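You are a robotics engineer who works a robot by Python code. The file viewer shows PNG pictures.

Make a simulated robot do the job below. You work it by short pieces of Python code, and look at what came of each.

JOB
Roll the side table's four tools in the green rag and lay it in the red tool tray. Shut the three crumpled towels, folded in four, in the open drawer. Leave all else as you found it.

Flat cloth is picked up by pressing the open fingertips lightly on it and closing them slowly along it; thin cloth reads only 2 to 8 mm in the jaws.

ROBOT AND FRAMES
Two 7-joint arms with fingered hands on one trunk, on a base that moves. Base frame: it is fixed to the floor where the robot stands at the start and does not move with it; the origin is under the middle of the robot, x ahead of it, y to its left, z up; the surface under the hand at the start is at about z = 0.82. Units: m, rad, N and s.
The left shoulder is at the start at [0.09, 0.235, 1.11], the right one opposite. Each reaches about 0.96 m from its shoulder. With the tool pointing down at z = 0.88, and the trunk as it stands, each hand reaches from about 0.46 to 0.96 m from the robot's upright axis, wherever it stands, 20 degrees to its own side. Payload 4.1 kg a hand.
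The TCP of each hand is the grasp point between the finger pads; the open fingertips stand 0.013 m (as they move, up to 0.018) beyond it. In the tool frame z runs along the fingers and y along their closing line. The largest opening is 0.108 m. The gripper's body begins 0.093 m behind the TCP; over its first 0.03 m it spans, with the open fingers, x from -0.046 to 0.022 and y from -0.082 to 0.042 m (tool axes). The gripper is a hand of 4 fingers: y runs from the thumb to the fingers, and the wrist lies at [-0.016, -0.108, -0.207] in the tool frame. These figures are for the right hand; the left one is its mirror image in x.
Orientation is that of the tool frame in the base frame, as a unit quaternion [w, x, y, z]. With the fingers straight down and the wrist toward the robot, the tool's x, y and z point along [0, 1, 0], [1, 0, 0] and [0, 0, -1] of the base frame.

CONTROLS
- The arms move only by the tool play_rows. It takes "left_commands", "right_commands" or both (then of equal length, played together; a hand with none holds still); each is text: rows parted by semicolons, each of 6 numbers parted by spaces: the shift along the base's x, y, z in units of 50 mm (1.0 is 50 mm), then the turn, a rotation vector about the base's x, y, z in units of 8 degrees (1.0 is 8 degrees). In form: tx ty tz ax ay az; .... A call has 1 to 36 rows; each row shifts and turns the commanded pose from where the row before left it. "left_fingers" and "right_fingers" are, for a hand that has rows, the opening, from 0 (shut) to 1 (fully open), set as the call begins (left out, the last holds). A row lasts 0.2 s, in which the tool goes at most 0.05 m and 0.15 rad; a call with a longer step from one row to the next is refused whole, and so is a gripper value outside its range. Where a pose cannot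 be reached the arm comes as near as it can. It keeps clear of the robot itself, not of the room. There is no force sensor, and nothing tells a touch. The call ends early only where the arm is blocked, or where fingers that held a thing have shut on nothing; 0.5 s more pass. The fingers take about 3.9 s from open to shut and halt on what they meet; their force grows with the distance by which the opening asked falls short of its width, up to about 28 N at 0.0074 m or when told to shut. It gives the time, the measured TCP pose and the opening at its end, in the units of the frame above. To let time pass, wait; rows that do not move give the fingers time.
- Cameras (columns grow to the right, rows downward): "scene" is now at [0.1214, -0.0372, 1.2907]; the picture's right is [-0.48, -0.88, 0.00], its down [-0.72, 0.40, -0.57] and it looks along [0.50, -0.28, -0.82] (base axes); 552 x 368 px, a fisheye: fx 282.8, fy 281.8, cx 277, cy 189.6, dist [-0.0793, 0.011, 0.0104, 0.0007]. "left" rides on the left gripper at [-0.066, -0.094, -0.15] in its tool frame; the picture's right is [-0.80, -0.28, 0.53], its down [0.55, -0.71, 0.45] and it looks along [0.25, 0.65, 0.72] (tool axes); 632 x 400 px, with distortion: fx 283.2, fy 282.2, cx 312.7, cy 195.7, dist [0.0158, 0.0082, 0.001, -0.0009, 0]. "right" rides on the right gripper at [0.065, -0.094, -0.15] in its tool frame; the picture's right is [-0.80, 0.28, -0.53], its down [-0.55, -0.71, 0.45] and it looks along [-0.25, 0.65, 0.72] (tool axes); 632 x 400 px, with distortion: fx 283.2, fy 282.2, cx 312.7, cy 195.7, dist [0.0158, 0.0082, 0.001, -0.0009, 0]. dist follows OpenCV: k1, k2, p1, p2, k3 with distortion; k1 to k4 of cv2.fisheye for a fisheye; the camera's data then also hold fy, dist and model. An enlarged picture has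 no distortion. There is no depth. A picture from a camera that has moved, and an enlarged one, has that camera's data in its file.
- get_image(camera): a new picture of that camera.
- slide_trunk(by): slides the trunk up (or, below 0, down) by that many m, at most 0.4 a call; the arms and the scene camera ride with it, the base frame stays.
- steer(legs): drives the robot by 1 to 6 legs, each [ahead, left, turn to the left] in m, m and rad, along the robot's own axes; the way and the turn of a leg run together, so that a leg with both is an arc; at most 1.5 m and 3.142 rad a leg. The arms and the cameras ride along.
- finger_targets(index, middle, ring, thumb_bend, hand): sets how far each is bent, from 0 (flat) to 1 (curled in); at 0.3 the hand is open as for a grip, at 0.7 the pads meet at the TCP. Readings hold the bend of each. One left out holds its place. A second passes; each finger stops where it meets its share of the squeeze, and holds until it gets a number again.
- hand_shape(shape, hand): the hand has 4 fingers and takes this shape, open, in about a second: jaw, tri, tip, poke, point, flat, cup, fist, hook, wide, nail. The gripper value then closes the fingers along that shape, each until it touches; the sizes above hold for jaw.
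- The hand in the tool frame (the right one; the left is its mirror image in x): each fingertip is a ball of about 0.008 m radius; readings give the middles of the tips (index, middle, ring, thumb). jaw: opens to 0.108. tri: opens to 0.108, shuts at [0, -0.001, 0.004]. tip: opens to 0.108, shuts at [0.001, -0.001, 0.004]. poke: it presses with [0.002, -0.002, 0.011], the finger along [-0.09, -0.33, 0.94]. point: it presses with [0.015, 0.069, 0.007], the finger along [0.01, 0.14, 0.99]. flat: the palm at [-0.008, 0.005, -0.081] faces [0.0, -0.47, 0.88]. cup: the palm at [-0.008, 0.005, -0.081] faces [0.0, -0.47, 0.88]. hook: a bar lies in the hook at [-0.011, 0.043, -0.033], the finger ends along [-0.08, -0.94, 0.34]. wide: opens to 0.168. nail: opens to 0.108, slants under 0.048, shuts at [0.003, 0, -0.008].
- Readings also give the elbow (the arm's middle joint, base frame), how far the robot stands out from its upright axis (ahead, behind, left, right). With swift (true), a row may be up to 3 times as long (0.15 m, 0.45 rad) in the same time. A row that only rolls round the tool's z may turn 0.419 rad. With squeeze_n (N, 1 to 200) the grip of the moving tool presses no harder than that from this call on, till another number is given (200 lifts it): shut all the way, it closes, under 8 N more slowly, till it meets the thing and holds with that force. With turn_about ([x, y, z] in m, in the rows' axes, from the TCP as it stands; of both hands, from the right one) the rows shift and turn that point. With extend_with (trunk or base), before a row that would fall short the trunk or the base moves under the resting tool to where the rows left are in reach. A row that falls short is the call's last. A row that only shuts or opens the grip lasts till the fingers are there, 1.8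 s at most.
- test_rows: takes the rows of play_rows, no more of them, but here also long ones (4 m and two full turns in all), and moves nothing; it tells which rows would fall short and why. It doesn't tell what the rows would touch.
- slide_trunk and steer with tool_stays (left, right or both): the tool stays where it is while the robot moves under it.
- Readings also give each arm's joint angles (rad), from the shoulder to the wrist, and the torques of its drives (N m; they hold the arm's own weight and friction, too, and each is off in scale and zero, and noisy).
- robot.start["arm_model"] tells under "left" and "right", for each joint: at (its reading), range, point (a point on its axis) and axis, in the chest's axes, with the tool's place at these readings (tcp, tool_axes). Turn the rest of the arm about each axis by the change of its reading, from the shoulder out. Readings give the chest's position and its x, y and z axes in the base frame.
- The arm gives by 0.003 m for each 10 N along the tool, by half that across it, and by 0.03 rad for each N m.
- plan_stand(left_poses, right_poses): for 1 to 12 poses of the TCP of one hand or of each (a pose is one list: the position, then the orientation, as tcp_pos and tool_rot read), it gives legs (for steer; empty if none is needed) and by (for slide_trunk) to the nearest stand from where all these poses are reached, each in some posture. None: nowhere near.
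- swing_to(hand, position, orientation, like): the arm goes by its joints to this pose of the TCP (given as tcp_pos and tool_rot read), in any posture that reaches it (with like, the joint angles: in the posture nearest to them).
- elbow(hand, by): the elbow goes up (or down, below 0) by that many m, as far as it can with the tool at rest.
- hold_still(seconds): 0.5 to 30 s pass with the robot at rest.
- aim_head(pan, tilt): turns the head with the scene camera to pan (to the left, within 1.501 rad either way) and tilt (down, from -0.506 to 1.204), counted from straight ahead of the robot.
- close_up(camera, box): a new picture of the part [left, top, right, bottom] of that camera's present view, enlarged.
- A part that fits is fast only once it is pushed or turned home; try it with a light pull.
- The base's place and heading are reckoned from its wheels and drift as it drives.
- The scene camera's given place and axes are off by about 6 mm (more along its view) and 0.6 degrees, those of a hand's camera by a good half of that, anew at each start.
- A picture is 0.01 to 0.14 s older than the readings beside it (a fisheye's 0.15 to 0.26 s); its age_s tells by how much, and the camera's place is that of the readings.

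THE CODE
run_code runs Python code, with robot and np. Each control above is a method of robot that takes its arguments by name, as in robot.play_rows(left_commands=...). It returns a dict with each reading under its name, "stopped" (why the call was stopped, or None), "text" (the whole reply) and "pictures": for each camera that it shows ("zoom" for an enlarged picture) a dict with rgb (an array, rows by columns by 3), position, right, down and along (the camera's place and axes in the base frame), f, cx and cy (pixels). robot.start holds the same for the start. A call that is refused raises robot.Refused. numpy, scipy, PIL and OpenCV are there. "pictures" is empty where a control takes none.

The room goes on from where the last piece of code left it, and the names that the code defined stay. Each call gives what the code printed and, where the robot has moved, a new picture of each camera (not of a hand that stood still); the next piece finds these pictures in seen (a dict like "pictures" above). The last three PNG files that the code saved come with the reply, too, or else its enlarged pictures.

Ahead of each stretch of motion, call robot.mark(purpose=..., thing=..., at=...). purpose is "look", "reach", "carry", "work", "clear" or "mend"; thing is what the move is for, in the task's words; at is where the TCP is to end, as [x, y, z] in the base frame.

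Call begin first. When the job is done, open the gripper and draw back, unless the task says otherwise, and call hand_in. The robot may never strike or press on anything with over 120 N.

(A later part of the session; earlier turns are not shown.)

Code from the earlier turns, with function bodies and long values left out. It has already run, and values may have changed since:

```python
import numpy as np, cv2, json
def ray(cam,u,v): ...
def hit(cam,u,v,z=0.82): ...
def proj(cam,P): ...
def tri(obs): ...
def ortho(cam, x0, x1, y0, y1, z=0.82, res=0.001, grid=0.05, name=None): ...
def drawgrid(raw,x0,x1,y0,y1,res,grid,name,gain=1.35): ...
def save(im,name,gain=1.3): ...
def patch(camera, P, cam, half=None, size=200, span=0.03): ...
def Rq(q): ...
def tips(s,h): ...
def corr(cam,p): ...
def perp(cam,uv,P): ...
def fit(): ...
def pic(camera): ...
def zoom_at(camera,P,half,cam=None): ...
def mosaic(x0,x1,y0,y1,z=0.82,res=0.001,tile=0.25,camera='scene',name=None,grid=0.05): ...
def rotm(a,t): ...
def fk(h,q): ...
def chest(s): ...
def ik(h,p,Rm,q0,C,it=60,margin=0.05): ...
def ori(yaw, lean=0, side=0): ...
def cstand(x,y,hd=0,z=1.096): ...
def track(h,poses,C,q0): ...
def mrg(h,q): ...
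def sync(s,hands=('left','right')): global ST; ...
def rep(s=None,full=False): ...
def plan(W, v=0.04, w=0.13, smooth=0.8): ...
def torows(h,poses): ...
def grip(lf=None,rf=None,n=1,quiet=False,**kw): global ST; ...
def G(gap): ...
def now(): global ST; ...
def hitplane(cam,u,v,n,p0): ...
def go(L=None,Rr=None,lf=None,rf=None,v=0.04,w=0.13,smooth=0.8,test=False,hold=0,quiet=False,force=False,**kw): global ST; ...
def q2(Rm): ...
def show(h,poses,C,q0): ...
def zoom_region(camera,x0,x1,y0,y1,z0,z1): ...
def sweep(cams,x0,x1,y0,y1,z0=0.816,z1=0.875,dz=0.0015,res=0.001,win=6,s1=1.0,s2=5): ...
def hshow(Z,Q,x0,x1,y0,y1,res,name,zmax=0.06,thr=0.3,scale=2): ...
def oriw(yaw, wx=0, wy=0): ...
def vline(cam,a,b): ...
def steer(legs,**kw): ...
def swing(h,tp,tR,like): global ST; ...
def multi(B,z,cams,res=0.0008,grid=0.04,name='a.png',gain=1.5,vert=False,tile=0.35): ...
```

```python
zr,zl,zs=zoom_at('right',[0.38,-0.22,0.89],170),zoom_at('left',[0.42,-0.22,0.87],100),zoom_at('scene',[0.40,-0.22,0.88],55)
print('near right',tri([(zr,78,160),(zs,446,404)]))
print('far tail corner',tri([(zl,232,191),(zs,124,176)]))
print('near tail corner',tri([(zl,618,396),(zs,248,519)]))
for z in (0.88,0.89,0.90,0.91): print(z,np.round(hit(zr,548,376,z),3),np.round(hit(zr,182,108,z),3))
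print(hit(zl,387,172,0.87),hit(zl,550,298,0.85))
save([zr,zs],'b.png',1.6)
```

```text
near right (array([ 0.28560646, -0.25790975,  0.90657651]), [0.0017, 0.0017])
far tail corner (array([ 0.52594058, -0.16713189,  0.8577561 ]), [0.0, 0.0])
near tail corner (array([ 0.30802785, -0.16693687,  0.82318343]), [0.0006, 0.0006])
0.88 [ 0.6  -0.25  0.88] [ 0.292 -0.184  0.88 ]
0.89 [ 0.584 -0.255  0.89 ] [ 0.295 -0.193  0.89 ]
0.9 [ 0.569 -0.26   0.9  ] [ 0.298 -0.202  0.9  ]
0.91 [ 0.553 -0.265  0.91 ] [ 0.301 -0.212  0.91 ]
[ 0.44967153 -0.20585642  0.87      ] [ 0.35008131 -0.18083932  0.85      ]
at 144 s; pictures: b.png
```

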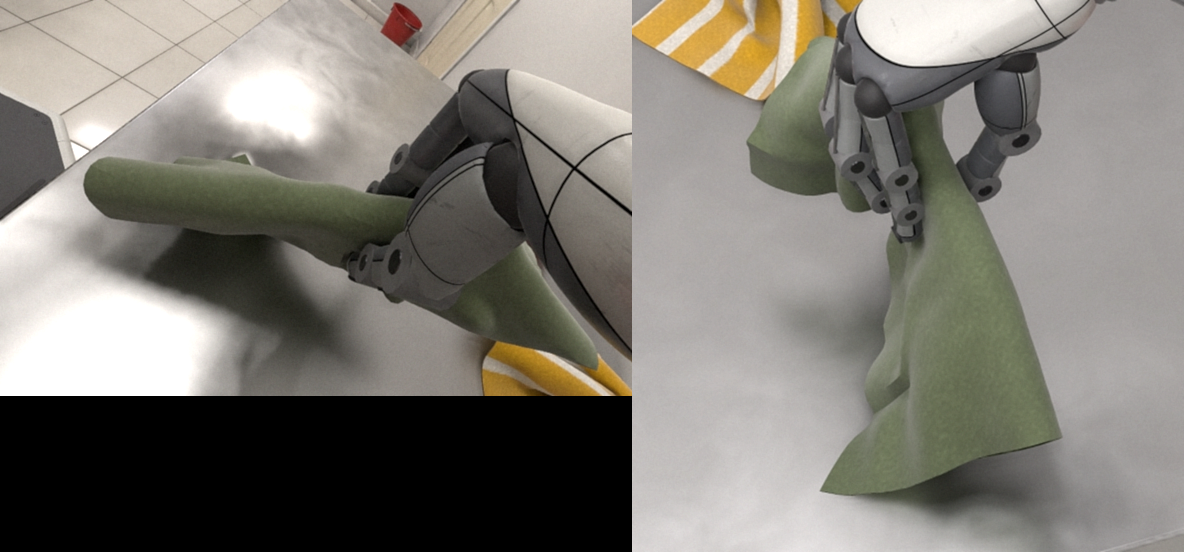

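```python
P=[([0.40,-0.27,0.955],ori(70,10)),([0.285,-0.56,0.955],ori(0,14)),([0.272,-0.594,0.925],ori(-8,15),0.025),([0.280,-0.595,0.895],ori(-8,15),0.015),([0.318,-0.597,0.878],ori(-8,15),0.015),([0.336,-0.598,0.862],ori(-8,15),0.012),([0.336,-0.598,0.846],ori(-8,12),0.01)]
go(Rr=P,v=0.04,w=0.13);rep(full=True)
save([zoom_at('right',[0.33,-0.55,0.84],170),zoom_at('scene',[0.33,-0.6,0.85],60)],'b.png',1.6)
```

```text
l [0.3808, 0.0798, 0.9694] err [0.8, -0.2, -0.6] 0.2deg gap 0.0194 q [1.6, 1.23, -2.01, 2.39, 0.38, -0.8, 1.9] elb [0.18, 0.45, 1.32]
r [0.3367, -0.5976, 0.8486] err [0.7, 0.4, 2.6] 0.3deg gap 0.0027 q [0.08, 1.68, -0.93, 1.94, -0.32, -0.42, 2.05] elb [-0.06, -0.68, 1.24]
t 150.6 stopped None base [-0.1585, -0.0597, -0.005] chest z 1.2164
l [0.3808, 0.0798, 0.9694] err [0.8, -0.2, -0.6] 0.2deg gap 0.0194 q [1.6, 1.23, -2.01, 2.39, 0.38, -0.8, 1.9] elb [0.18, 0.45, 1.32]
   tips [[-0.0091, 0.0181, 0.004], [0.0106, 0.0178, 0.004], [0.0271, 0.0179, -0.0004], [0.0019, -0.018, 0.0042]] bend [0.63, 0.63, 0.63, 0.64] tq [19.63, 3.71, 6.19, 2.76, -0.82, 0.03, -0.02]
r [0.3367, -0.5976, 0.8486] err [0.7, 0.4, 2.6] 0.3deg gap 0.0027 q [0.08, 1.68, -0.93, 1.94, -0.32, -0.42, 2.05] elb [-0.06, -0.68, 1.24]
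   tips [[0.006, 0.0018, 0.0045], [-0.0089, 0.0001, 0.0042], [-0.0276, 0.0063, -0.0006], [-0.0018, -0.0254, 0.003]] bend [0.7, 0.72, 0.71, 0.58] tq [5.85, 19.11, 5.86, 0.57, -0.07, -0.35, -0.02]
t 150.6 stopped None base [-0.1585, -0.0597, -0.005] chest z 1.2164
at 151 s; pictures: scene, right, b.png
```

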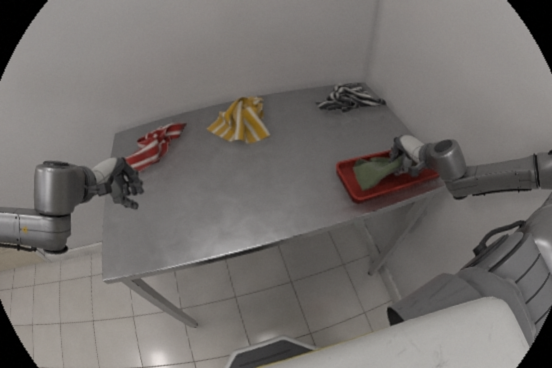

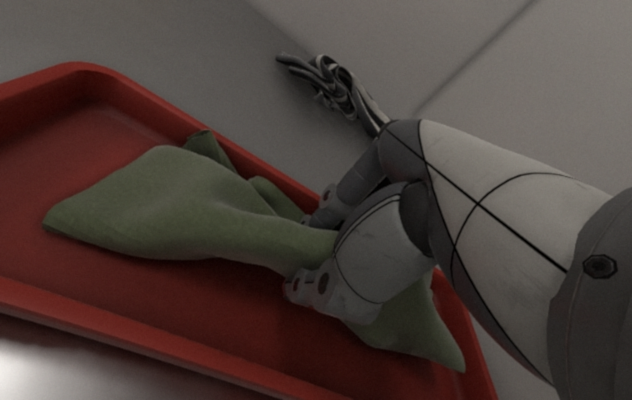

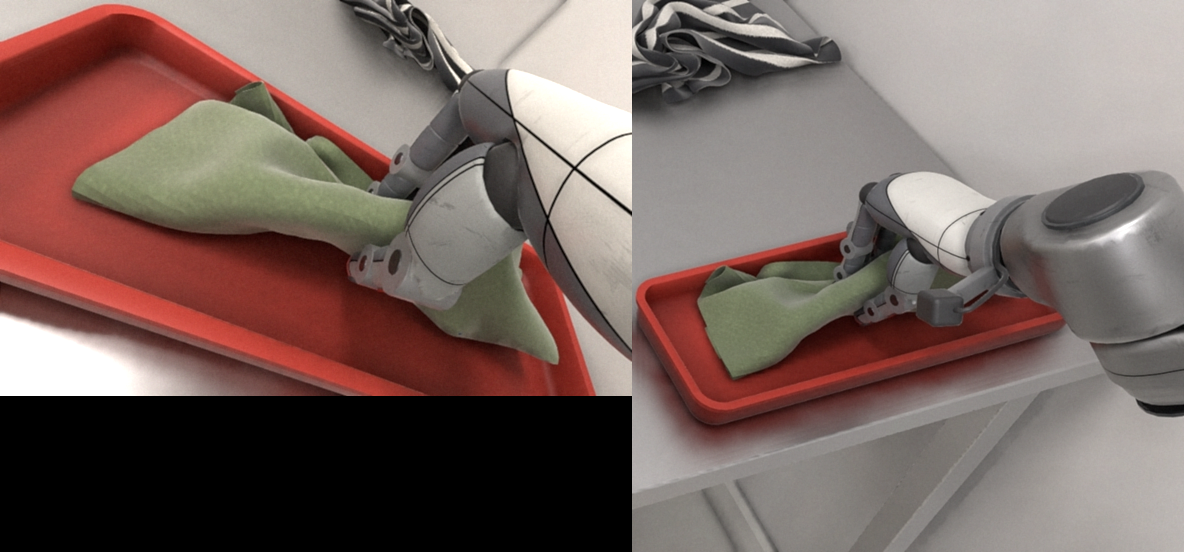

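```python
robot.mark(purpose='clear',thing='rolled green rag',at=[0.36,-0.56,0.96])
grip(rf=G(0.058),quiet=True)
go(Rr=[([0.332,-0.598,0.885],ori(-8,10),0.02),([0.40,-0.62,0.97],ori(-5,0))])
multi((0.22,0.44,-0.80,-0.40),0.835,('scene','right'),res=0.0005,grid=0.02,vert=True,gain=1.7)
save([zoom_at('right',[0.33,-0.57,0.83],150),zoom_at('scene',[0.33,-0.6,0.83],60)],'b.png',1.7)
```

```text
l [0.381, 0.0794, 0.9696] err [1.0, -0.6, -0.4] 0.2deg gap 0.0194 q [1.6, 1.23, -2.01, 2.39, 0.38, -0.8, 1.9] elb [0.18, 0.45, 1.32]
r [0.4005, -0.62, 0.9707] err [0.5, 0.0, 0.7] 0.2deg gap 0.0585 q [0.7, 1.79, -1.11, 2.0, 1.07, -0.58, 0.9] elb [-0.03, -0.67, 1.3]
t 154.7 stopped None base [-0.1585, -0.0597, -0.005] chest z 1.2163
at 155 s; pictures: scene, right, a.png, b.png
```

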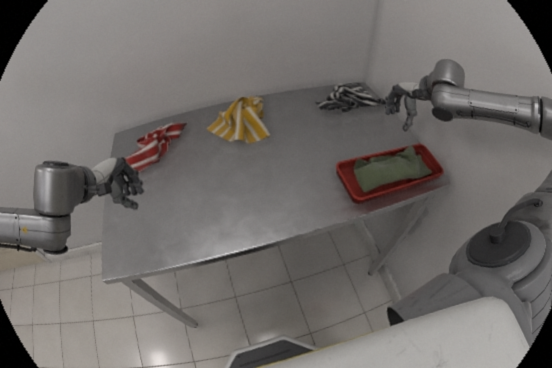

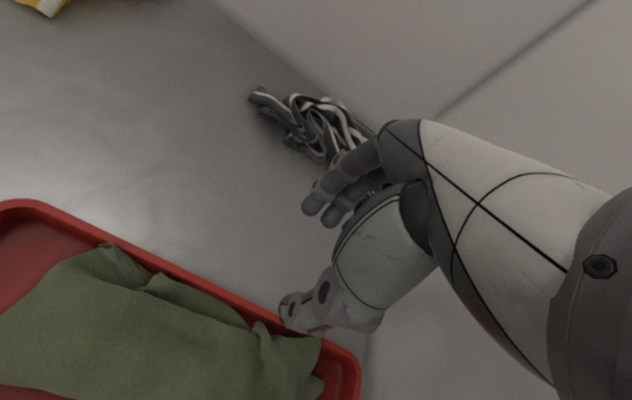

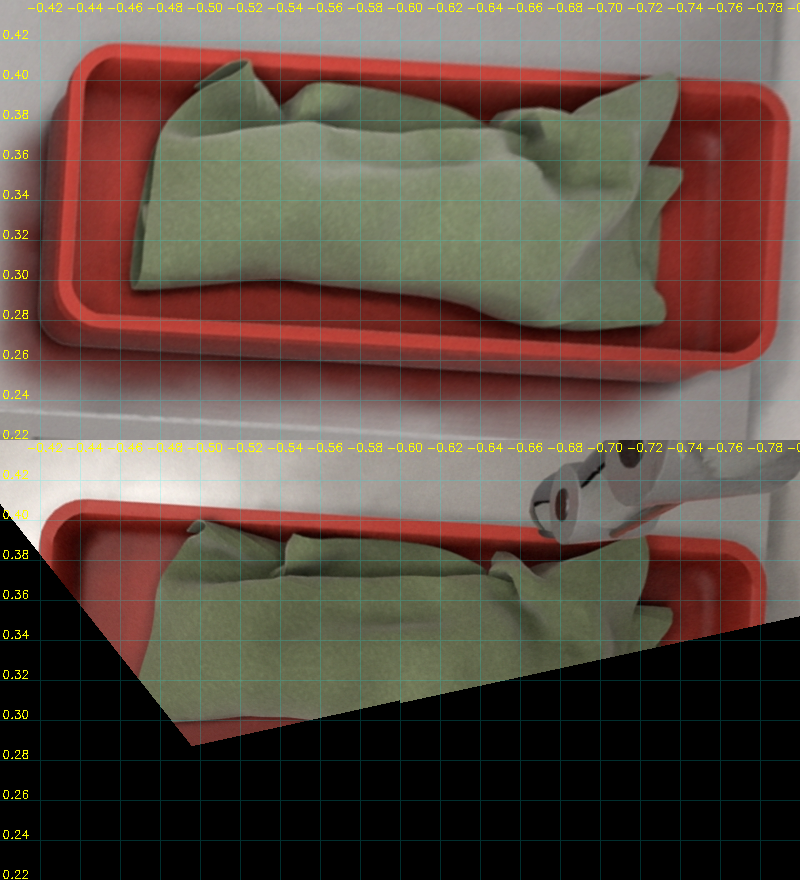

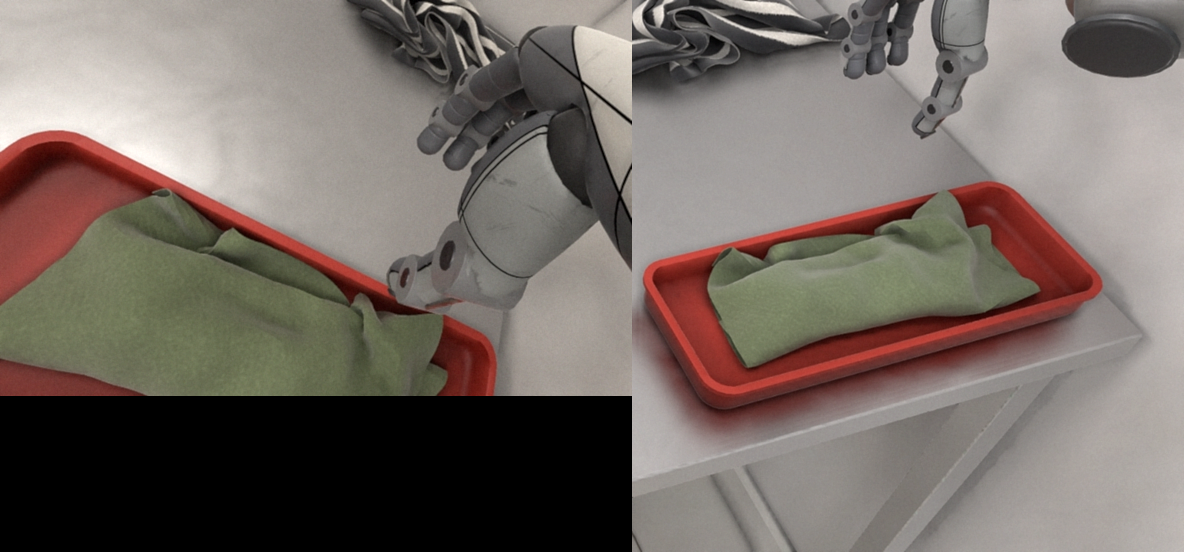

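```python
save([zoom_at('scene',[0.335,-0.49,0.83],24),zoom_at('scene',[0.335,-0.68,0.83],24)],'a.png',1.8)
save([zoom_at('right',[0.36,-0.52,0.83],70),zoom_at('right',[0.36,-0.68,0.83],70)],'b.png',2.0)
```

```text
at 156 s; pictures: a.png, b.png
```

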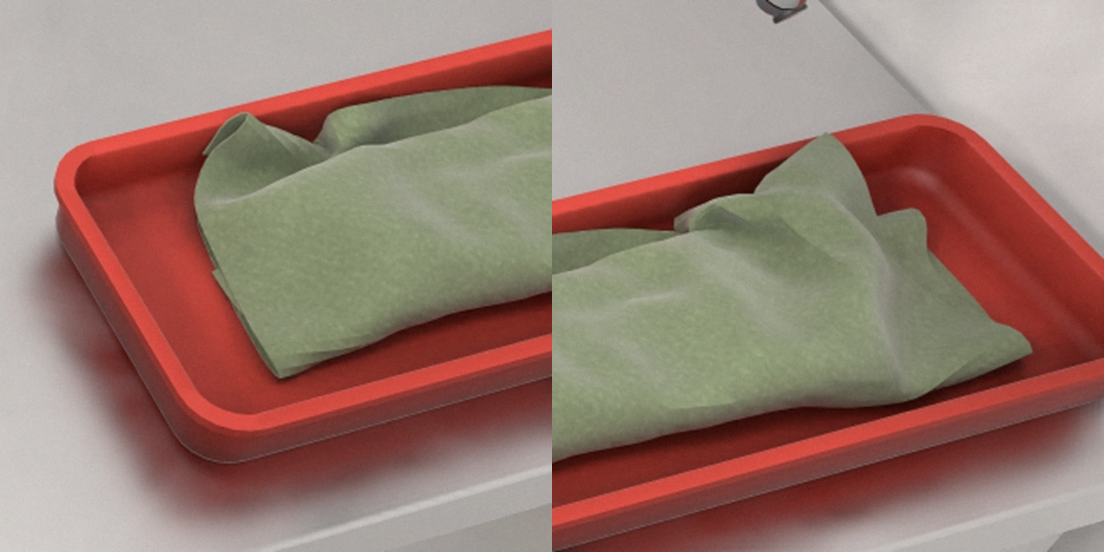

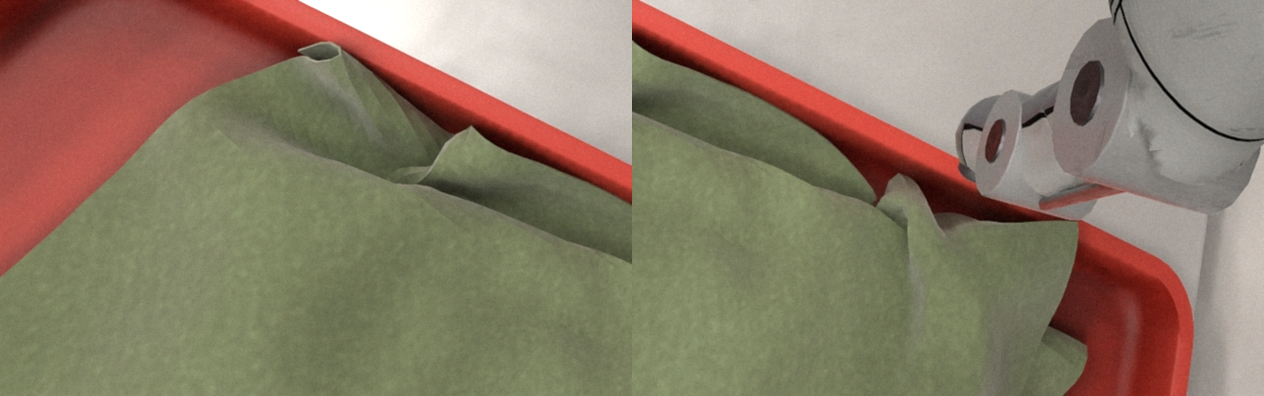

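```python
B=(0.27,0.41,-0.74,-0.46)
cs=[zoom_region(n,*B,0.82,0.86) for n in ('right','scene')]
Z,Q=sweep(cs,*B,win=5,z0=0.82,z1=0.865);hshow(Z,Q,*B,0.001,'a.png',zmax=0.045,scale=3)
print([round(0.41-i*0.001,3) for i in range(20,120,8)])
for y in (-0.52,-0.55,-0.58,-0.60,-0.62,-0.65,-0.68):
    j=int((B[3]-y)/0.001);print(y,[(int(round((Z[i,j]-0.82)*1000)) if Q[i,j]>0.35 else None) for i in range(20,120,8)])
multi((0.22,0.44,-0.80,-0.40),0.853,('scene','right'),res=0.0006,grid=0.02,vert=True,gain=1.7,name='b.png')
```

```text
[0.39, 0.382, 0.374, 0.366, 0.358, 0.35, 0.342, 0.334, 0.326, 0.318, 0.31, 0.302, 0.294]
-0.52 [30, None, 25, 27, None, None, None, None, None, None, None, None, None]
-0.55 [30, 30, 25, 27, None, None, None, 40, None, None, None, 42, None]
-0.58 [27, 27, 21, 22, None, 31, 6, None, None, None, None, None, None]
-0.6 [22, 22, 19, 43, 0, 1, 1, 36, None, None, 1, None, None]
-0.62 [19, 19, 21, 24, None, None, None, None, None, None, None, None, None]
-0.65 [33, 22, 25, 28, 31, 27, 30, None, 13, None, None, None, None]
-0.68 [0, 33, 36, None, None, 27, None, None, None, None, None, None, None]
at 156 s; pictures: a.png, b.png
```

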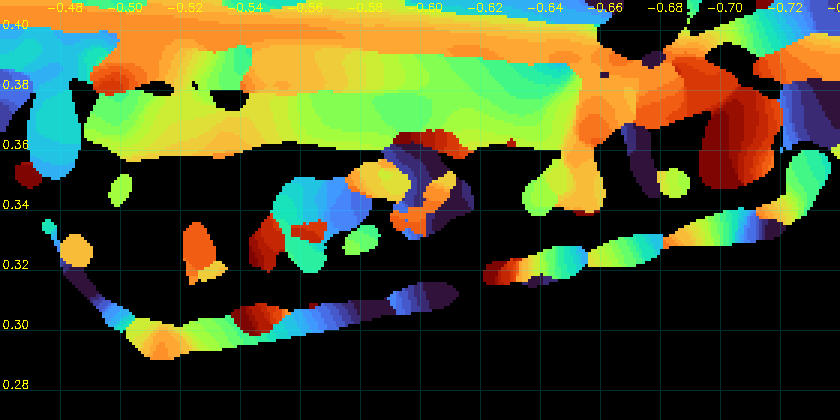

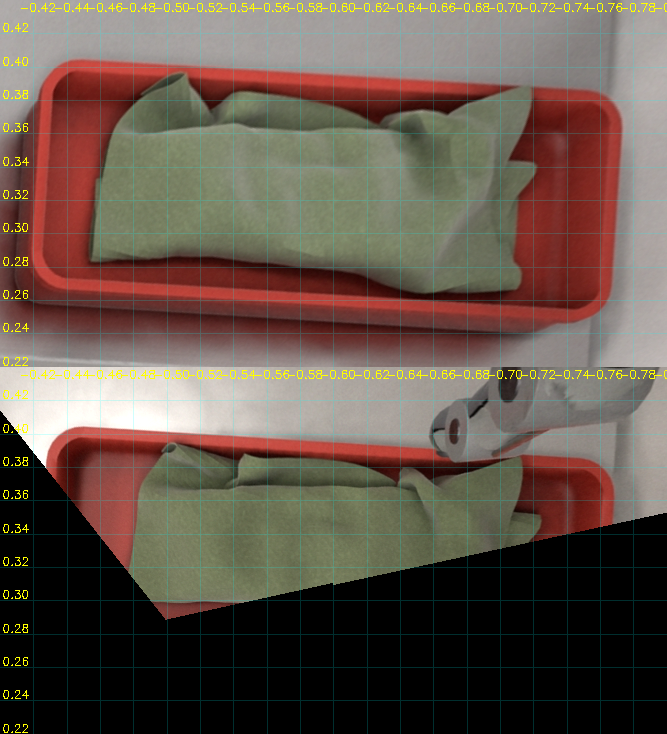

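```python
robot.mark(purpose='mend',thing='slack roll of green rag, to roll it again',at=[0.329,-0.598,0.839])
o=ori(-4,3)
go(Rr=[([0.335,-0.60,0.90],o),([0.329,-0.598,0.865],o,0.02),([0.329,-0.598,0.8395],o,0.008)],rf=G(0.066));rep(full=True)
save([zoom_at('right',[0.33,-0.57,0.83],130),zoom_at('scene',[0.33,-0.6,0.84],40)],'b.png',1.7)
```

```text
l [0.3808, 0.08, 0.9693] err [0.8, 0.0, -0.7] 0.2deg gap 0.0194 q [1.6, 1.23, -2.01, 2.39, 0.38, -0.79, 1.9] elb [0.19, 0.45, 1.32]
r [0.3298, -0.5971, 0.8434] err [0.8, 0.9, 3.9] 0.3deg gap 0.0581 q [0.23, 1.71, -1.06, 1.98, 0.11, -0.37, 1.64] elb [-0.05, -0.68, 1.25]
t 158.9 stopped None base [-0.1586, -0.0597, -0.005] chest z 1.2164
l [0.3808, 0.08, 0.9693] err [0.8, 0.0, -0.7] 0.2deg gap 0.0194 q [1.6, 1.23, -2.01, 2.39, 0.38, -0.79, 1.9] elb [0.19, 0.45, 1.32]
   tips [[-0.0091, 0.0181, 0.004], [0.0106, 0.0178, 0.004], [0.0271, 0.0179, -0.0004], [0.0019, -0.018, 0.0042]] bend [0.63, 0.63, 0.63, 0.64] tq [20.29, 3.95, 6.32, 3.04, -0.92, -0.07, 0.03]
r [0.3298, -0.5971, 0.8434] err [0.8, 0.9, 3.9] 0.3deg gap 0.0581 q [0.23, 1.71, -1.06, 1.98, 0.11, -0.37, 1.64] elb [-0.05, -0.68, 1.25]
   tips [[0.008, 0.0359, 0.004], [-0.0092, 0.037, 0.0042], [-0.0281, 0.0384, 0.0], [-0.0037, -0.0364, 0.0032]] bend [0.49, 0.49, 0.48, 0.49] tq [5.22, 18.1, 4.9, -0.06, -0.12, -0.14, 0.09]
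t 158.9 stopped None base [-0.1586, -0.0597, -0.005] chest z 1.2164
at 159 s; pictures: scene, right, b.png
```

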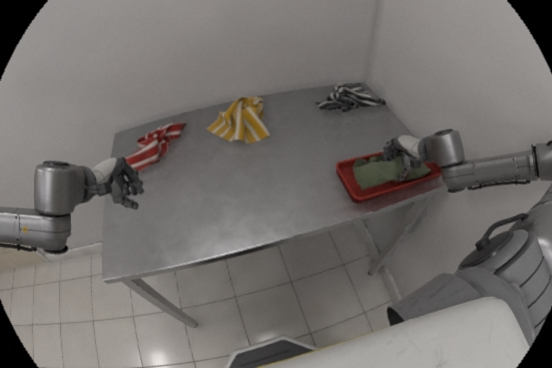

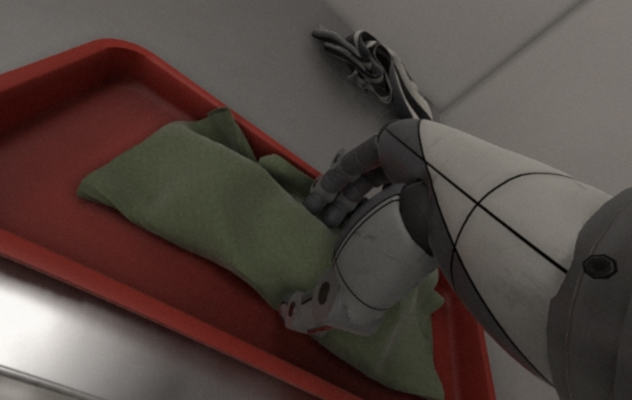

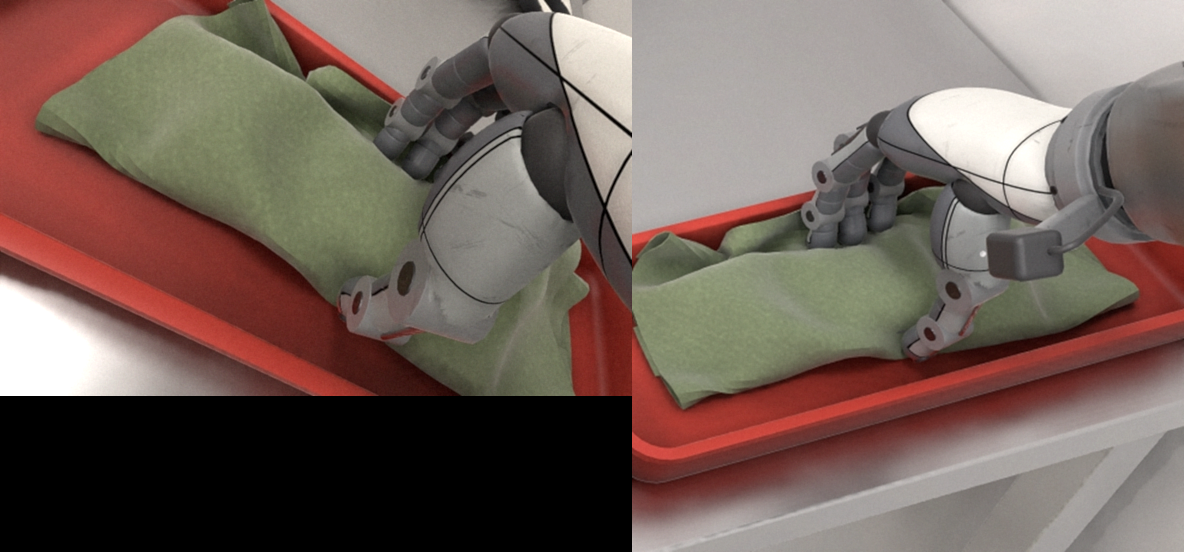

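```python
go(Rr=[([0.329,-0.598,0.8418],o,0.008)],rf=G(0.028),squeeze_n=8,smooth=0,hold=7,quiet=True);rep(full=True)
go(Rr=[([0.329,-0.598,0.865],o,0.008)],smooth=0.4);rep(full=True)
save([zoom_at('right',[0.33,-0.57,0.85],150),zoom_at('scene',[0.33,-0.6,0.85],55)],'b.png',1.7)
```

```text
l [0.3808, 0.0801, 0.9695] err [0.8, 0.1, -0.5] 0.2deg gap 0.0194 q [1.6, 1.23, -2.01, 2.39, 0.38, -0.8, 1.9] elb [0.18, 0.45, 1.32]
   tips [[-0.0091, 0.0181, 0.004], [0.0106, 0.0178, 0.004], [0.0271, 0.0179, -0.0004], [0.0019, -0.018, 0.0042]] bend [0.63, 0.63, 0.63, 0.64] tq [20.07, 4.53, 6.32, 2.99, -0.89, -0.05, -0.01]
r [0.3301, -0.597, 0.8455] err [1.1, 1.0, 3.7] 0.2deg gap 0.0536 q [0.24, 1.72, -1.06, 1.98, 0.12, -0.36, 1.63] elb [-0.05, -0.68, 1.25]
   tips [[0.0083, 0.0327, 0.0028], [-0.0094, 0.0358, 0.0041], [-0.0281, 0.0361, -0.0004], [-0.003, -0.0344, 0.0024]] bend [0.51, 0.49, 0.49, 0.5] tq [4.49, 18.3, 4.64, -0.04, -0.14, -0.15, -0.02]
t 164.9 stopped None base [-0.1585, -0.0597, -0.005] chest z 1.2164
l [0.3811, 0.0794, 0.9696] err [1.1, -0.6, -0.4] 0.2deg gap 0.0194 q [1.6, 1.23, -2.01, 2.39, 0.38, -0.8, 1.9] elb [0.18, 0.45, 1.32]
r [0.33, -0.5973, 0.8655] err [1.0, 0.7, 0.5] 0.4deg gap 0.0327 q [0.27, 1.77, -1.07, 2.02, 0.18, -0.36, 1.6] elb [-0.06, -0.68, 1.27]
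t 166.2 stopped None base [-0.1585, -0.0597, -0.005] chest z 1.2163
l [0.3811, 0.0794, 0.9696] err [1.1, -0.6, -0.4] 0.2deg gap 0.0194 q [1.6, 1.23, -2.01, 2.39, 0.38, -0.8, 1.9] elb [0.18, 0.45, 1.32]
   tips [[-0.0091, 0.0181, 0.004], [0.0106, 0.0178, 0.004], [0.0271, 0.0179, -0.0004], [0.0019, -0.018, 0.0042]] bend [0.63, 0.63, 0.63, 0.64] tq [19.32, 3.72, 6.3, 2.86, -0.91, -0.06, 0.0]
r [0.33, -0.5973, 0.8655] err [1.0, 0.7, 0.5] 0.4deg gap 0.0327 q [0.27, 1.77, -1.07, 2.02, 0.18, -0.36, 1.6] elb [-0.06, -0.68, 1.27]
   tips [[0.0078, 0.0205, 0.0031], [-0.0098, 0.0227, 0.0032], [-0.0278, 0.0323, 0.0002], [-0.0001, -0.0157, 0.0006]] bend [0.61, 0.59, 0.52, 0.6] tq [7.9, 19.72, 7.24, 0.32, -0.51, -0.03, 0.1]
t 166.2 stopped None base [-0.1585, -0.0597, -0.005] chest z 1.2163
at 166 s; pictures: scene, right, b.png
```

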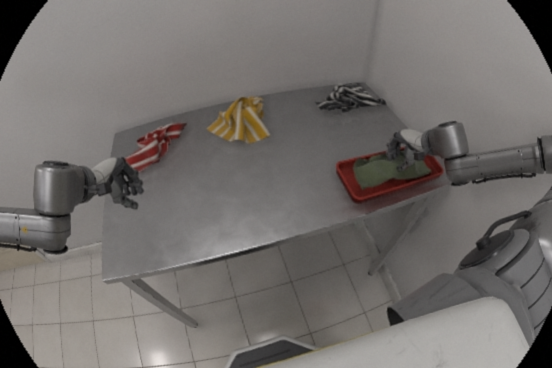

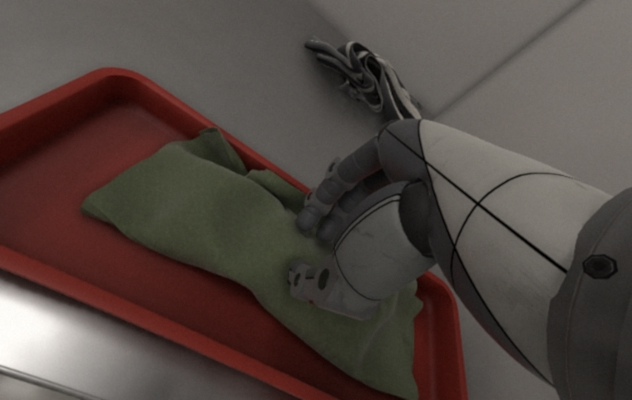

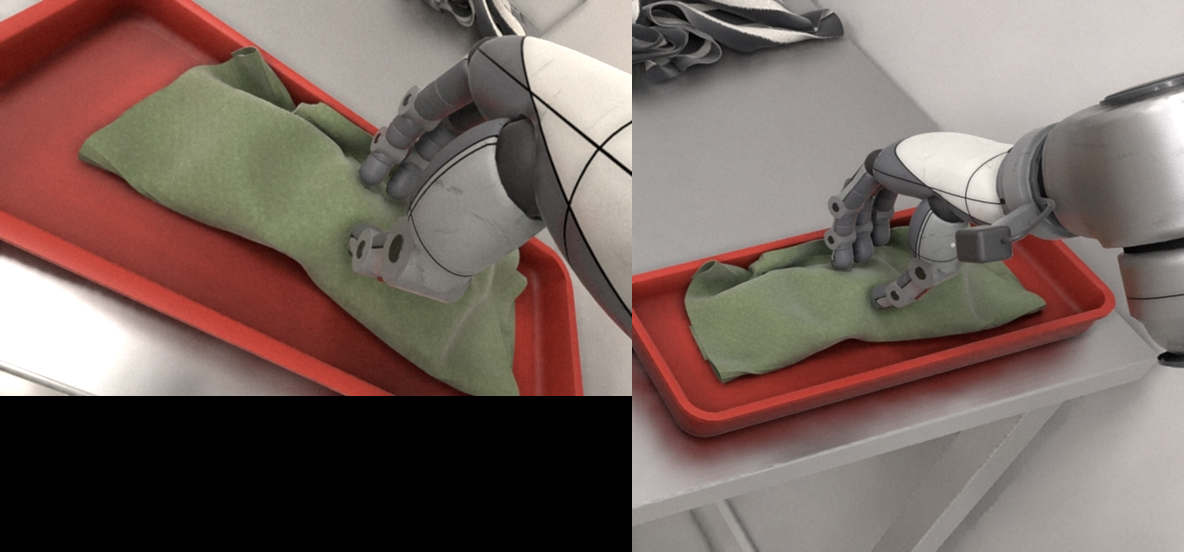

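```python
robot.mark(purpose='work',thing='roll the green rag on in the tray',at=[0.30,-0.598,0.858])
o=ori(-4,-5)
go(Rr=[([0.335,-0.595,0.878],o,0.012),([0.354,-0.592,0.875],o,0.012),([0.354,-0.592,0.858],o,0.006)],rf=0,squeeze_n=15,smooth=0.5);rep(full=True)
save([zoom_at('right',[0.33,-0.57,0.85],150),zoom_at('scene',[0.33,-0.6,0.85],55)],'b.png',1.7)
```

```text
STOPPED stopped in row 5 (right hand): the held thing left the tool; the commanded pose is now the measured one time_s: 167.4
left_tcp_pos: [0.3811, 0.0793, 0.9695]
left_tool_rot: [0.07, 0.79, 0.607, -0.052]
left_finger_gap: 0.0194
left_shape: jaw
left_bend: [0.63, 0.63, 0.63, 0.64]
left_fingertips: [[-0.0091, 0.0181, 0.004], [0.0106, 0.0178, 0.004], [0.0271, 0.0179, -0.0004], [0.0019, -0.018, 0.0042]]
left_j
l [0.3811, 0.0793, 0.9695] err [1.1, -0.7, -0.5] 0.2deg gap 0.0194 q [1.6, 1.23, -2.01, 2.39, 0.38, -0.8, 1.9] elb [0.18, 0.45, 1.32]
r [0.3549, -0.5913, 0.8696] err [0.9, 0.7, 11.6] 0.2deg gap 0.0034 q [0.57, 1.71, -1.22, 2.03, 0.76, -0.52, 1.12] elb [-0.02, -0.68, 1.26]
t 167.4 stopped stopped in row 5 (right hand): the held thing left the tool; the commanded pose is now the measured one base [-0.1585, -0.0597, -0.005] chest z 1.2163
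Traceback (most recent call last):
  File "code74", line 4, in <module>
    go(Rr=[([0.335,-0.595,0.878],o,0.012),([0.354,-0.592,0.875],o,0.012),([0.354,-0.592,0.858],o,0.006)],rf=0,squeeze_n=15,smooth=0.5);rep(full=True)
    ~~^^^^^^^^^^^^^^^^^^^^^^^^^^^^^^^^^^^^^^^^^^^^^^^^^^^^^^^^^^^^^^^^^^^^^^^^^^^^^^^^^^^^^^^^^^^^^^^^^^^^^^^^^^^^^^^^^^^^^^^^^^^^^^^^
  File "code33", line 28, in go
    print('STOPPED',s['stopped'],s['text'][:300]);rep();sync(s,list(W));raise RuntimeError('stopped or short')
                                                                        ^^^^^^^^^^^^^^^^^^^^^^^^^^^^^^^^^^^^^^
RuntimeError: stopped or short
at 167 s; pictures: scene, right
```

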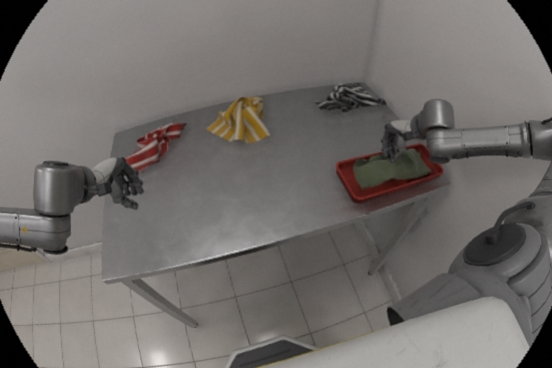

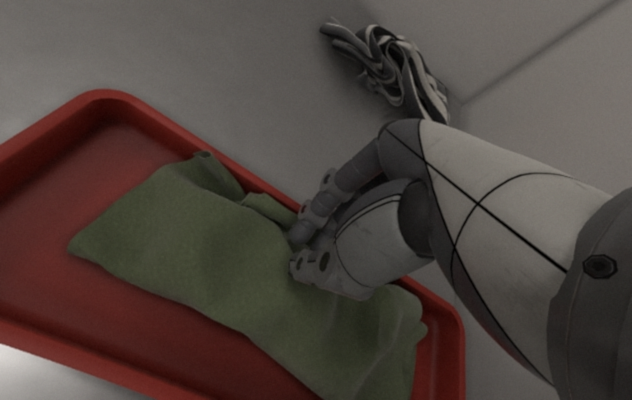

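```python
go(Rr=[([0.356,-0.592,0.8595],o,0.006)],smooth=0.3);rep(full=True)
save([zoom_at('right',[0.33,-0.57,0.85],150),zoom_at('scene',[0.33,-0.6,0.85],55)],'b.png',1.7)
```

```text
l [0.3811, 0.0795, 0.9695] err [1.1, -0.5, -0.5] 0.2deg gap 0.0194 q [1.6, 1.23, -2.01, 2.39, 0.38, -0.8, 1.9] elb [0.18, 0.45, 1.32]
r [0.3558, -0.5918, 0.8595] err [-0.2, 0.2, 0.0] 0.1deg gap 0.0 q [0.56, 1.69, -1.21, 2.01, 0.73, -0.52, 1.14] elb [-0.02, -0.68, 1.26]
t 168.6 stopped None base [-0.1585, -0.0597, -0.005] chest z 1.2163
l [0.3811, 0.0795, 0.9695] err [1.1, -0.5, -0.5] 0.2deg gap 0.0194 q [1.6, 1.23, -2.01, 2.39, 0.38, -0.8, 1.9] elb [0.18, 0.45, 1.32]
   tips [[-0.0091, 0.0181, 0.004], [0.0106, 0.0178, 0.004], [0.0271, 0.0179, -0.0004], [0.0019, -0.018, 0.0042]] bend [0.63, 0.63, 0.63, 0.64] tq [19.67, 4.21, 6.24, 2.92, -0.92, -0.06, 0.01]
r [0.3558, -0.5918, 0.8595] err [-0.2, 0.2, 0.0] 0.1deg gap 0.0 q [0.56, 1.69, -1.21, 2.01, 0.73, -0.52, 1.14] elb [-0.02, -0.68, 1.26]
   tips [[0.0082, 0.005, 0.005], [-0.0088, 0.0013, 0.0033], [-0.0272, 0.0008, -0.0002], [0.0026, -0.0031, 0.0027]] bend [0.68, 0.71, 0.72, 0.7] tq [9.7, 19.31, 8.46, 0.26, -0.94, 0.32, 0.1]
t 168.6 stopped None base [-0.1585, -0.0597, -0.005] chest z 1.2163
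at 169 s; pictures: scene, right, b.png
```

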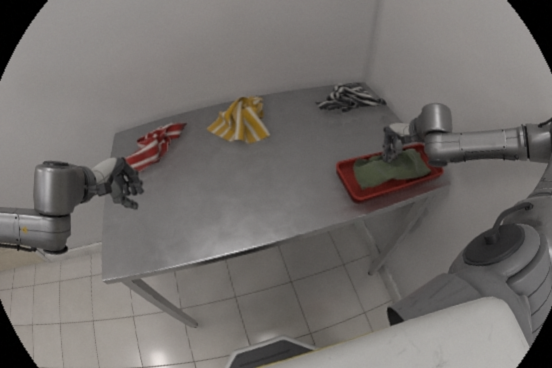

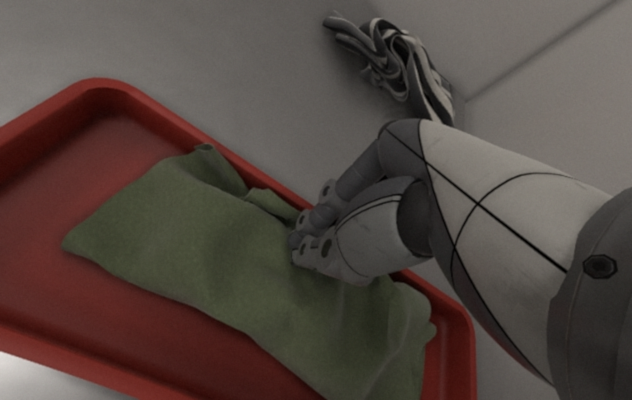

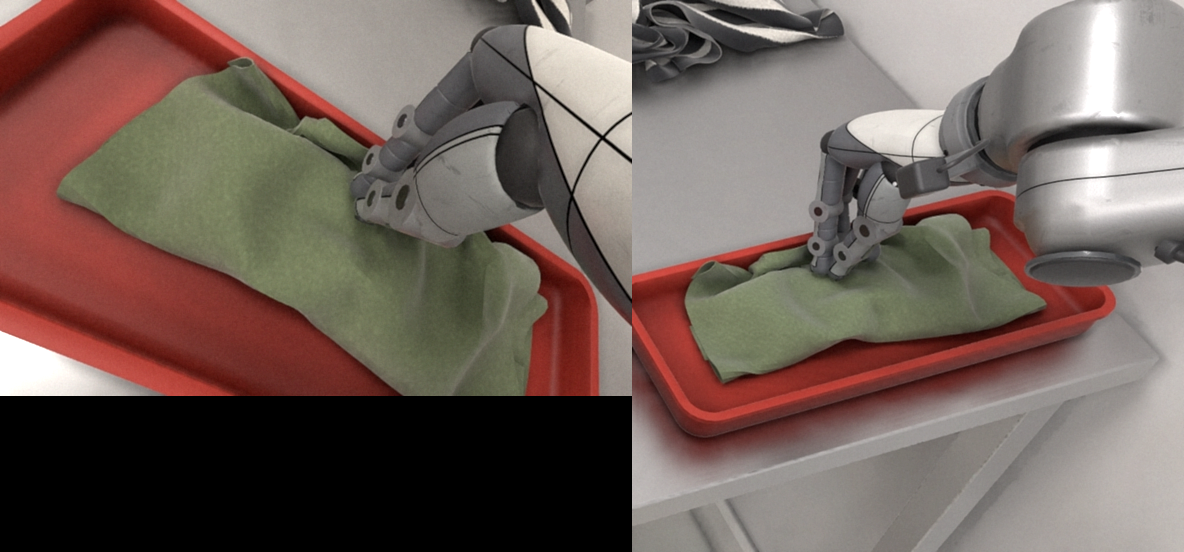

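```python
go(Rr=[([0.355,-0.592,0.854],o,0.006),([0.340,-0.591,0.8555],o,0.006),([0.318,-0.590,0.856],o,0.006)],smooth=0.4);rep(full=True)
save([zoom_at('right',[0.32,-0.57,0.85],150),zoom_at('scene',[0.33,-0.6,0.85],55)],'b.png',1.7)
```

```text
l [0.381, 0.0794, 0.9696] err [1.0, -0.6, -0.4] 0.2deg gap 0.0194 q [1.6, 1.23, -2.01, 2.39, 0.38, -0.8, 1.9] elb [0.18, 0.45, 1.32]
r [0.3179, -0.5903, 0.8556] err [-0.1, -0.3, -0.4] 0.2deg gap 0.0 q [0.44, 1.76, -1.19, 2.08, 0.56, -0.46, 1.28] elb [-0.04, -0.68, 1.27]
t 170.8 stopped None base [-0.1585, -0.0597, -0.005] chest z 1.2163
l [0.381, 0.0794, 0.9696] err [1.0, -0.6, -0.4] 0.2deg gap 0.0194 q [1.6, 1.23, -2.01, 2.39, 0.38, -0.8, 1.9] elb [0.18, 0.45, 1.32]
   tips [[-0.0091, 0.0181, 0.004], [0.0106, 0.0178, 0.004], [0.0271, 0.0179, -0.0004], [0.0019, -0.018, 0.0042]] bend [0.63, 0.63, 0.63, 0.64] tq [19.39, 4.16, 6.32, 2.82, -0.94, -0.05, 0.02]
r [0.3179, -0.5903, 0.8556] err [-0.1, -0.3, -0.4] 0.2deg gap 0.0 q [0.44, 1.76, -1.19, 2.08, 0.56, -0.46, 1.28] elb [-0.04, -0.68, 1.27]
   tips [[0.01, 0.0057, 0.0056], [-0.0102, -0.0006, 0.004], [-0.0272, 0.0008, -0.0002], [0.0019, -0.0013, 0.0033]] bend [0.68, 0.72, 0.72, 0.7] tq [8.71, 18.95, 7.39, -0.24, -0.7, 0.11, 0.05]
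t 170.8 stopped None base [-0.1585, -0.0597, -0.005] chest z 1.2163
at 171 s; pictures: scene, right, b.png
```

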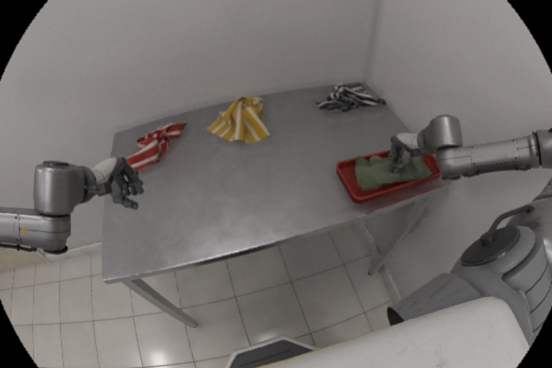

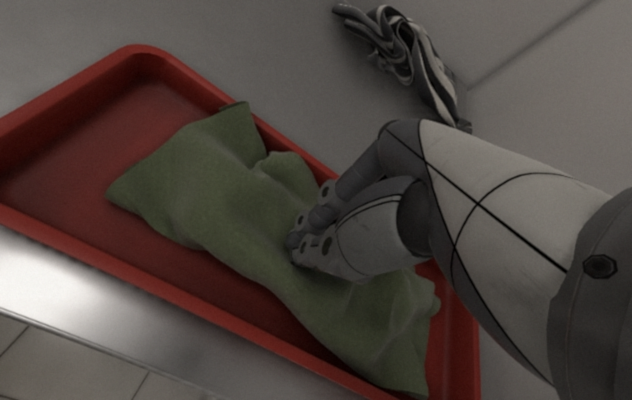

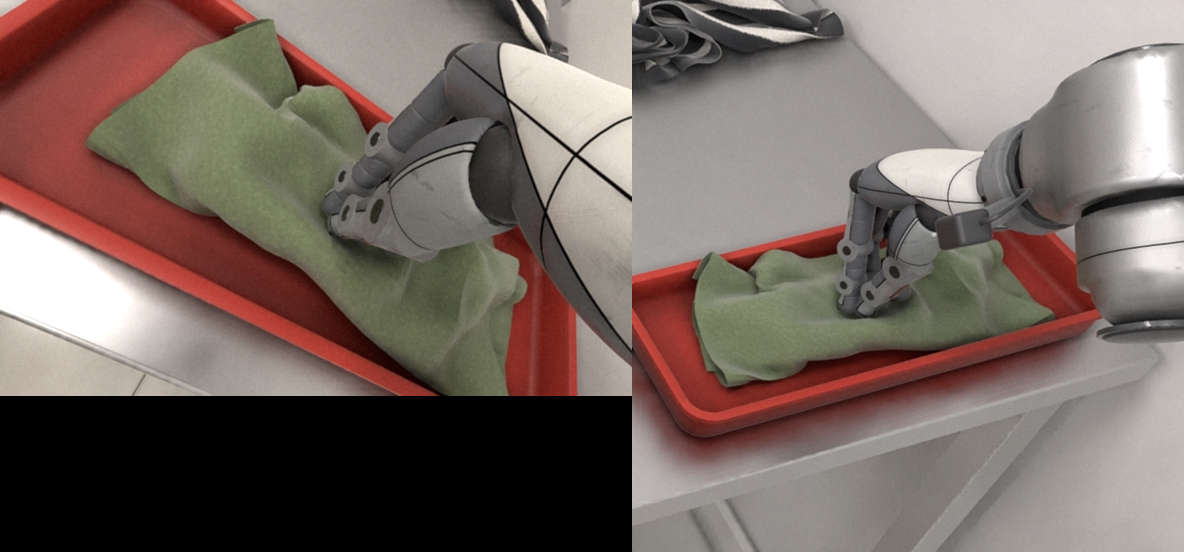

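```python
robot.mark(purpose='mend',thing='slack roll of green rag, to roll it again',at=[0.326,-0.598,0.84])
o=ori(-4,0)
go(Rr=[([0.322,-0.594,0.885],o,0.012)],rf=G(0.075),hold=9,smooth=0.4)
multi((0.22,0.44,-0.80,-0.40),0.84,('scene','right'),res=0.0006,grid=0.02,vert=True,gain=1.7,name='a.png')
```

```text
l [0.3811, 0.0794, 0.9695] err [1.1, -0.6, -0.5] 0.2deg gap 0.0194 q [1.6, 1.23, -2.01, 2.39, 0.38, -0.8, 1.9] elb [0.18, 0.45, 1.32]
r [0.3221, -0.5939, 0.8852] err [0.1, 0.1, 0.2] 0.3deg gap 0.073 q [0.37, 1.82, -1.13, 2.09, 0.39, -0.39, 1.45] elb [-0.06, -0.67, 1.29]
t 173.6 stopped None base [-0.1585, -0.0597, -0.005] chest z 1.2163
at 174 s; pictures: scene, right, a.png
```

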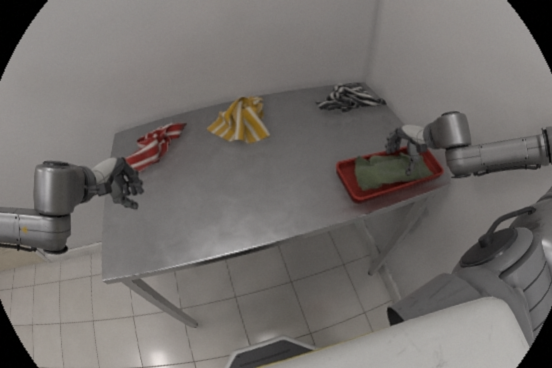

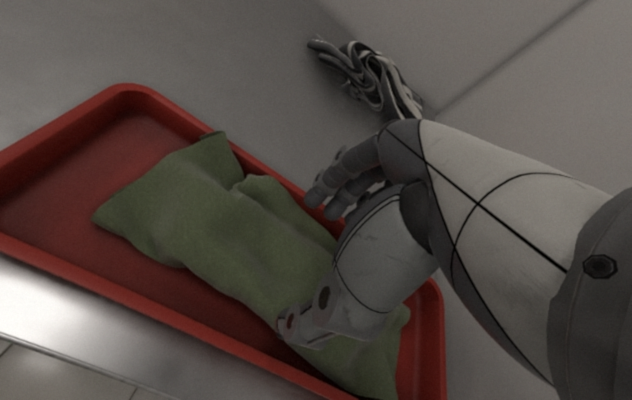

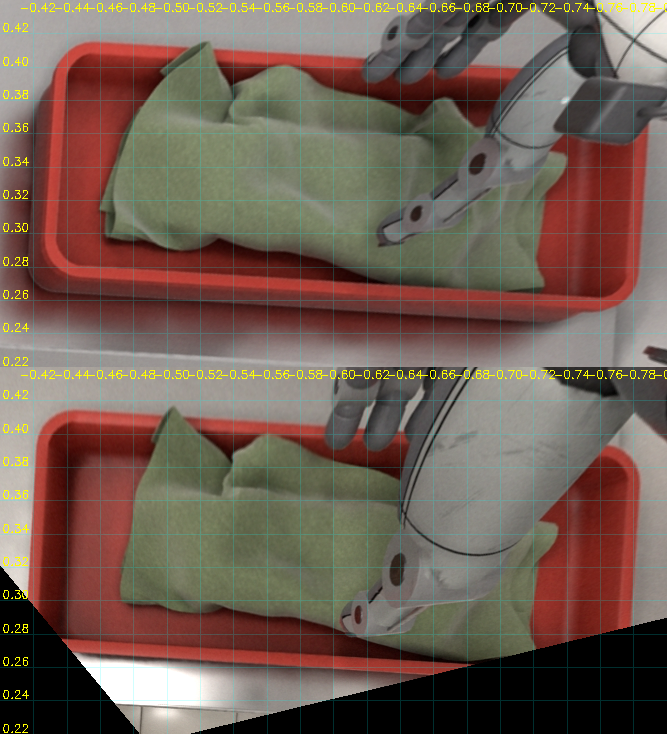

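```python
go(Rr=[([0.324,-0.592,0.860],o,0.015),([0.324,-0.592,0.8385],o,0.008)],smooth=0.4);rep(full=True)
save([zoom_at('right',[0.32,-0.57,0.84],130),zoom_at('scene',[0.33,-0.6,0.84],40)],'b.png',1.7)
```

```text
l [0.381, 0.0794, 0.9694] err [1.0, -0.6, -0.6] 0.2deg gap 0.0194 q [1.6, 1.23, -2.01, 2.39, 0.38, -0.8, 1.9] elb [0.18, 0.45, 1.32]
r [0.3243, -0.5914, 0.8383] err [0.3, 0.6, -0.2] 0.2deg gap 0.0726 q [0.29, 1.71, -1.1, 2.01, 0.25, -0.4, 1.52] elb [-0.05, -0.68, 1.25]
t 175.3 stopped None base [-0.1585, -0.0597, -0.005] chest z 1.2163
l [0.381, 0.0794, 0.9694] err [1.0, -0.6, -0.6] 0.2deg gap 0.0194 q [1.6, 1.23, -2.01, 2.39, 0.38, -0.8, 1.9] elb [0.18, 0.45, 1.32]
   tips [[-0.0091, 0.0181, 0.004], [0.0106, 0.0178, 0.004], [0.0271, 0.0179, -0.0004], [0.0019, -0.018, 0.0042]] bend [0.63, 0.63, 0.63, 0.64] tq [19.93, 3.89, 6.25, 2.95, -0.89, -0.07, 0.0]
r [0.3243, -0.5914, 0.8383] err [0.3, 0.6, -0.2] 0.2deg gap 0.0726 q [0.29, 1.71, -1.1, 2.01, 0.25, -0.4, 1.52] elb [-0.05, -0.68, 1.25]
   tips [[0.0091, 0.0445, 0.0041], [-0.0096, 0.044, 0.0039], [-0.0279, 0.0467, -0.0001], [-0.0061, -0.0445, 0.0021]] bend [0.43, 0.43, 0.42, 0.44] tq [8.21, 19.78, 7.81, 0.91, -0.62, 0.01, 0.09]
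t 175.3 stopped None base [-0.1585, -0.0597, -0.005] chest z 1.2163
at 175 s; pictures: scene, right, b.png
```

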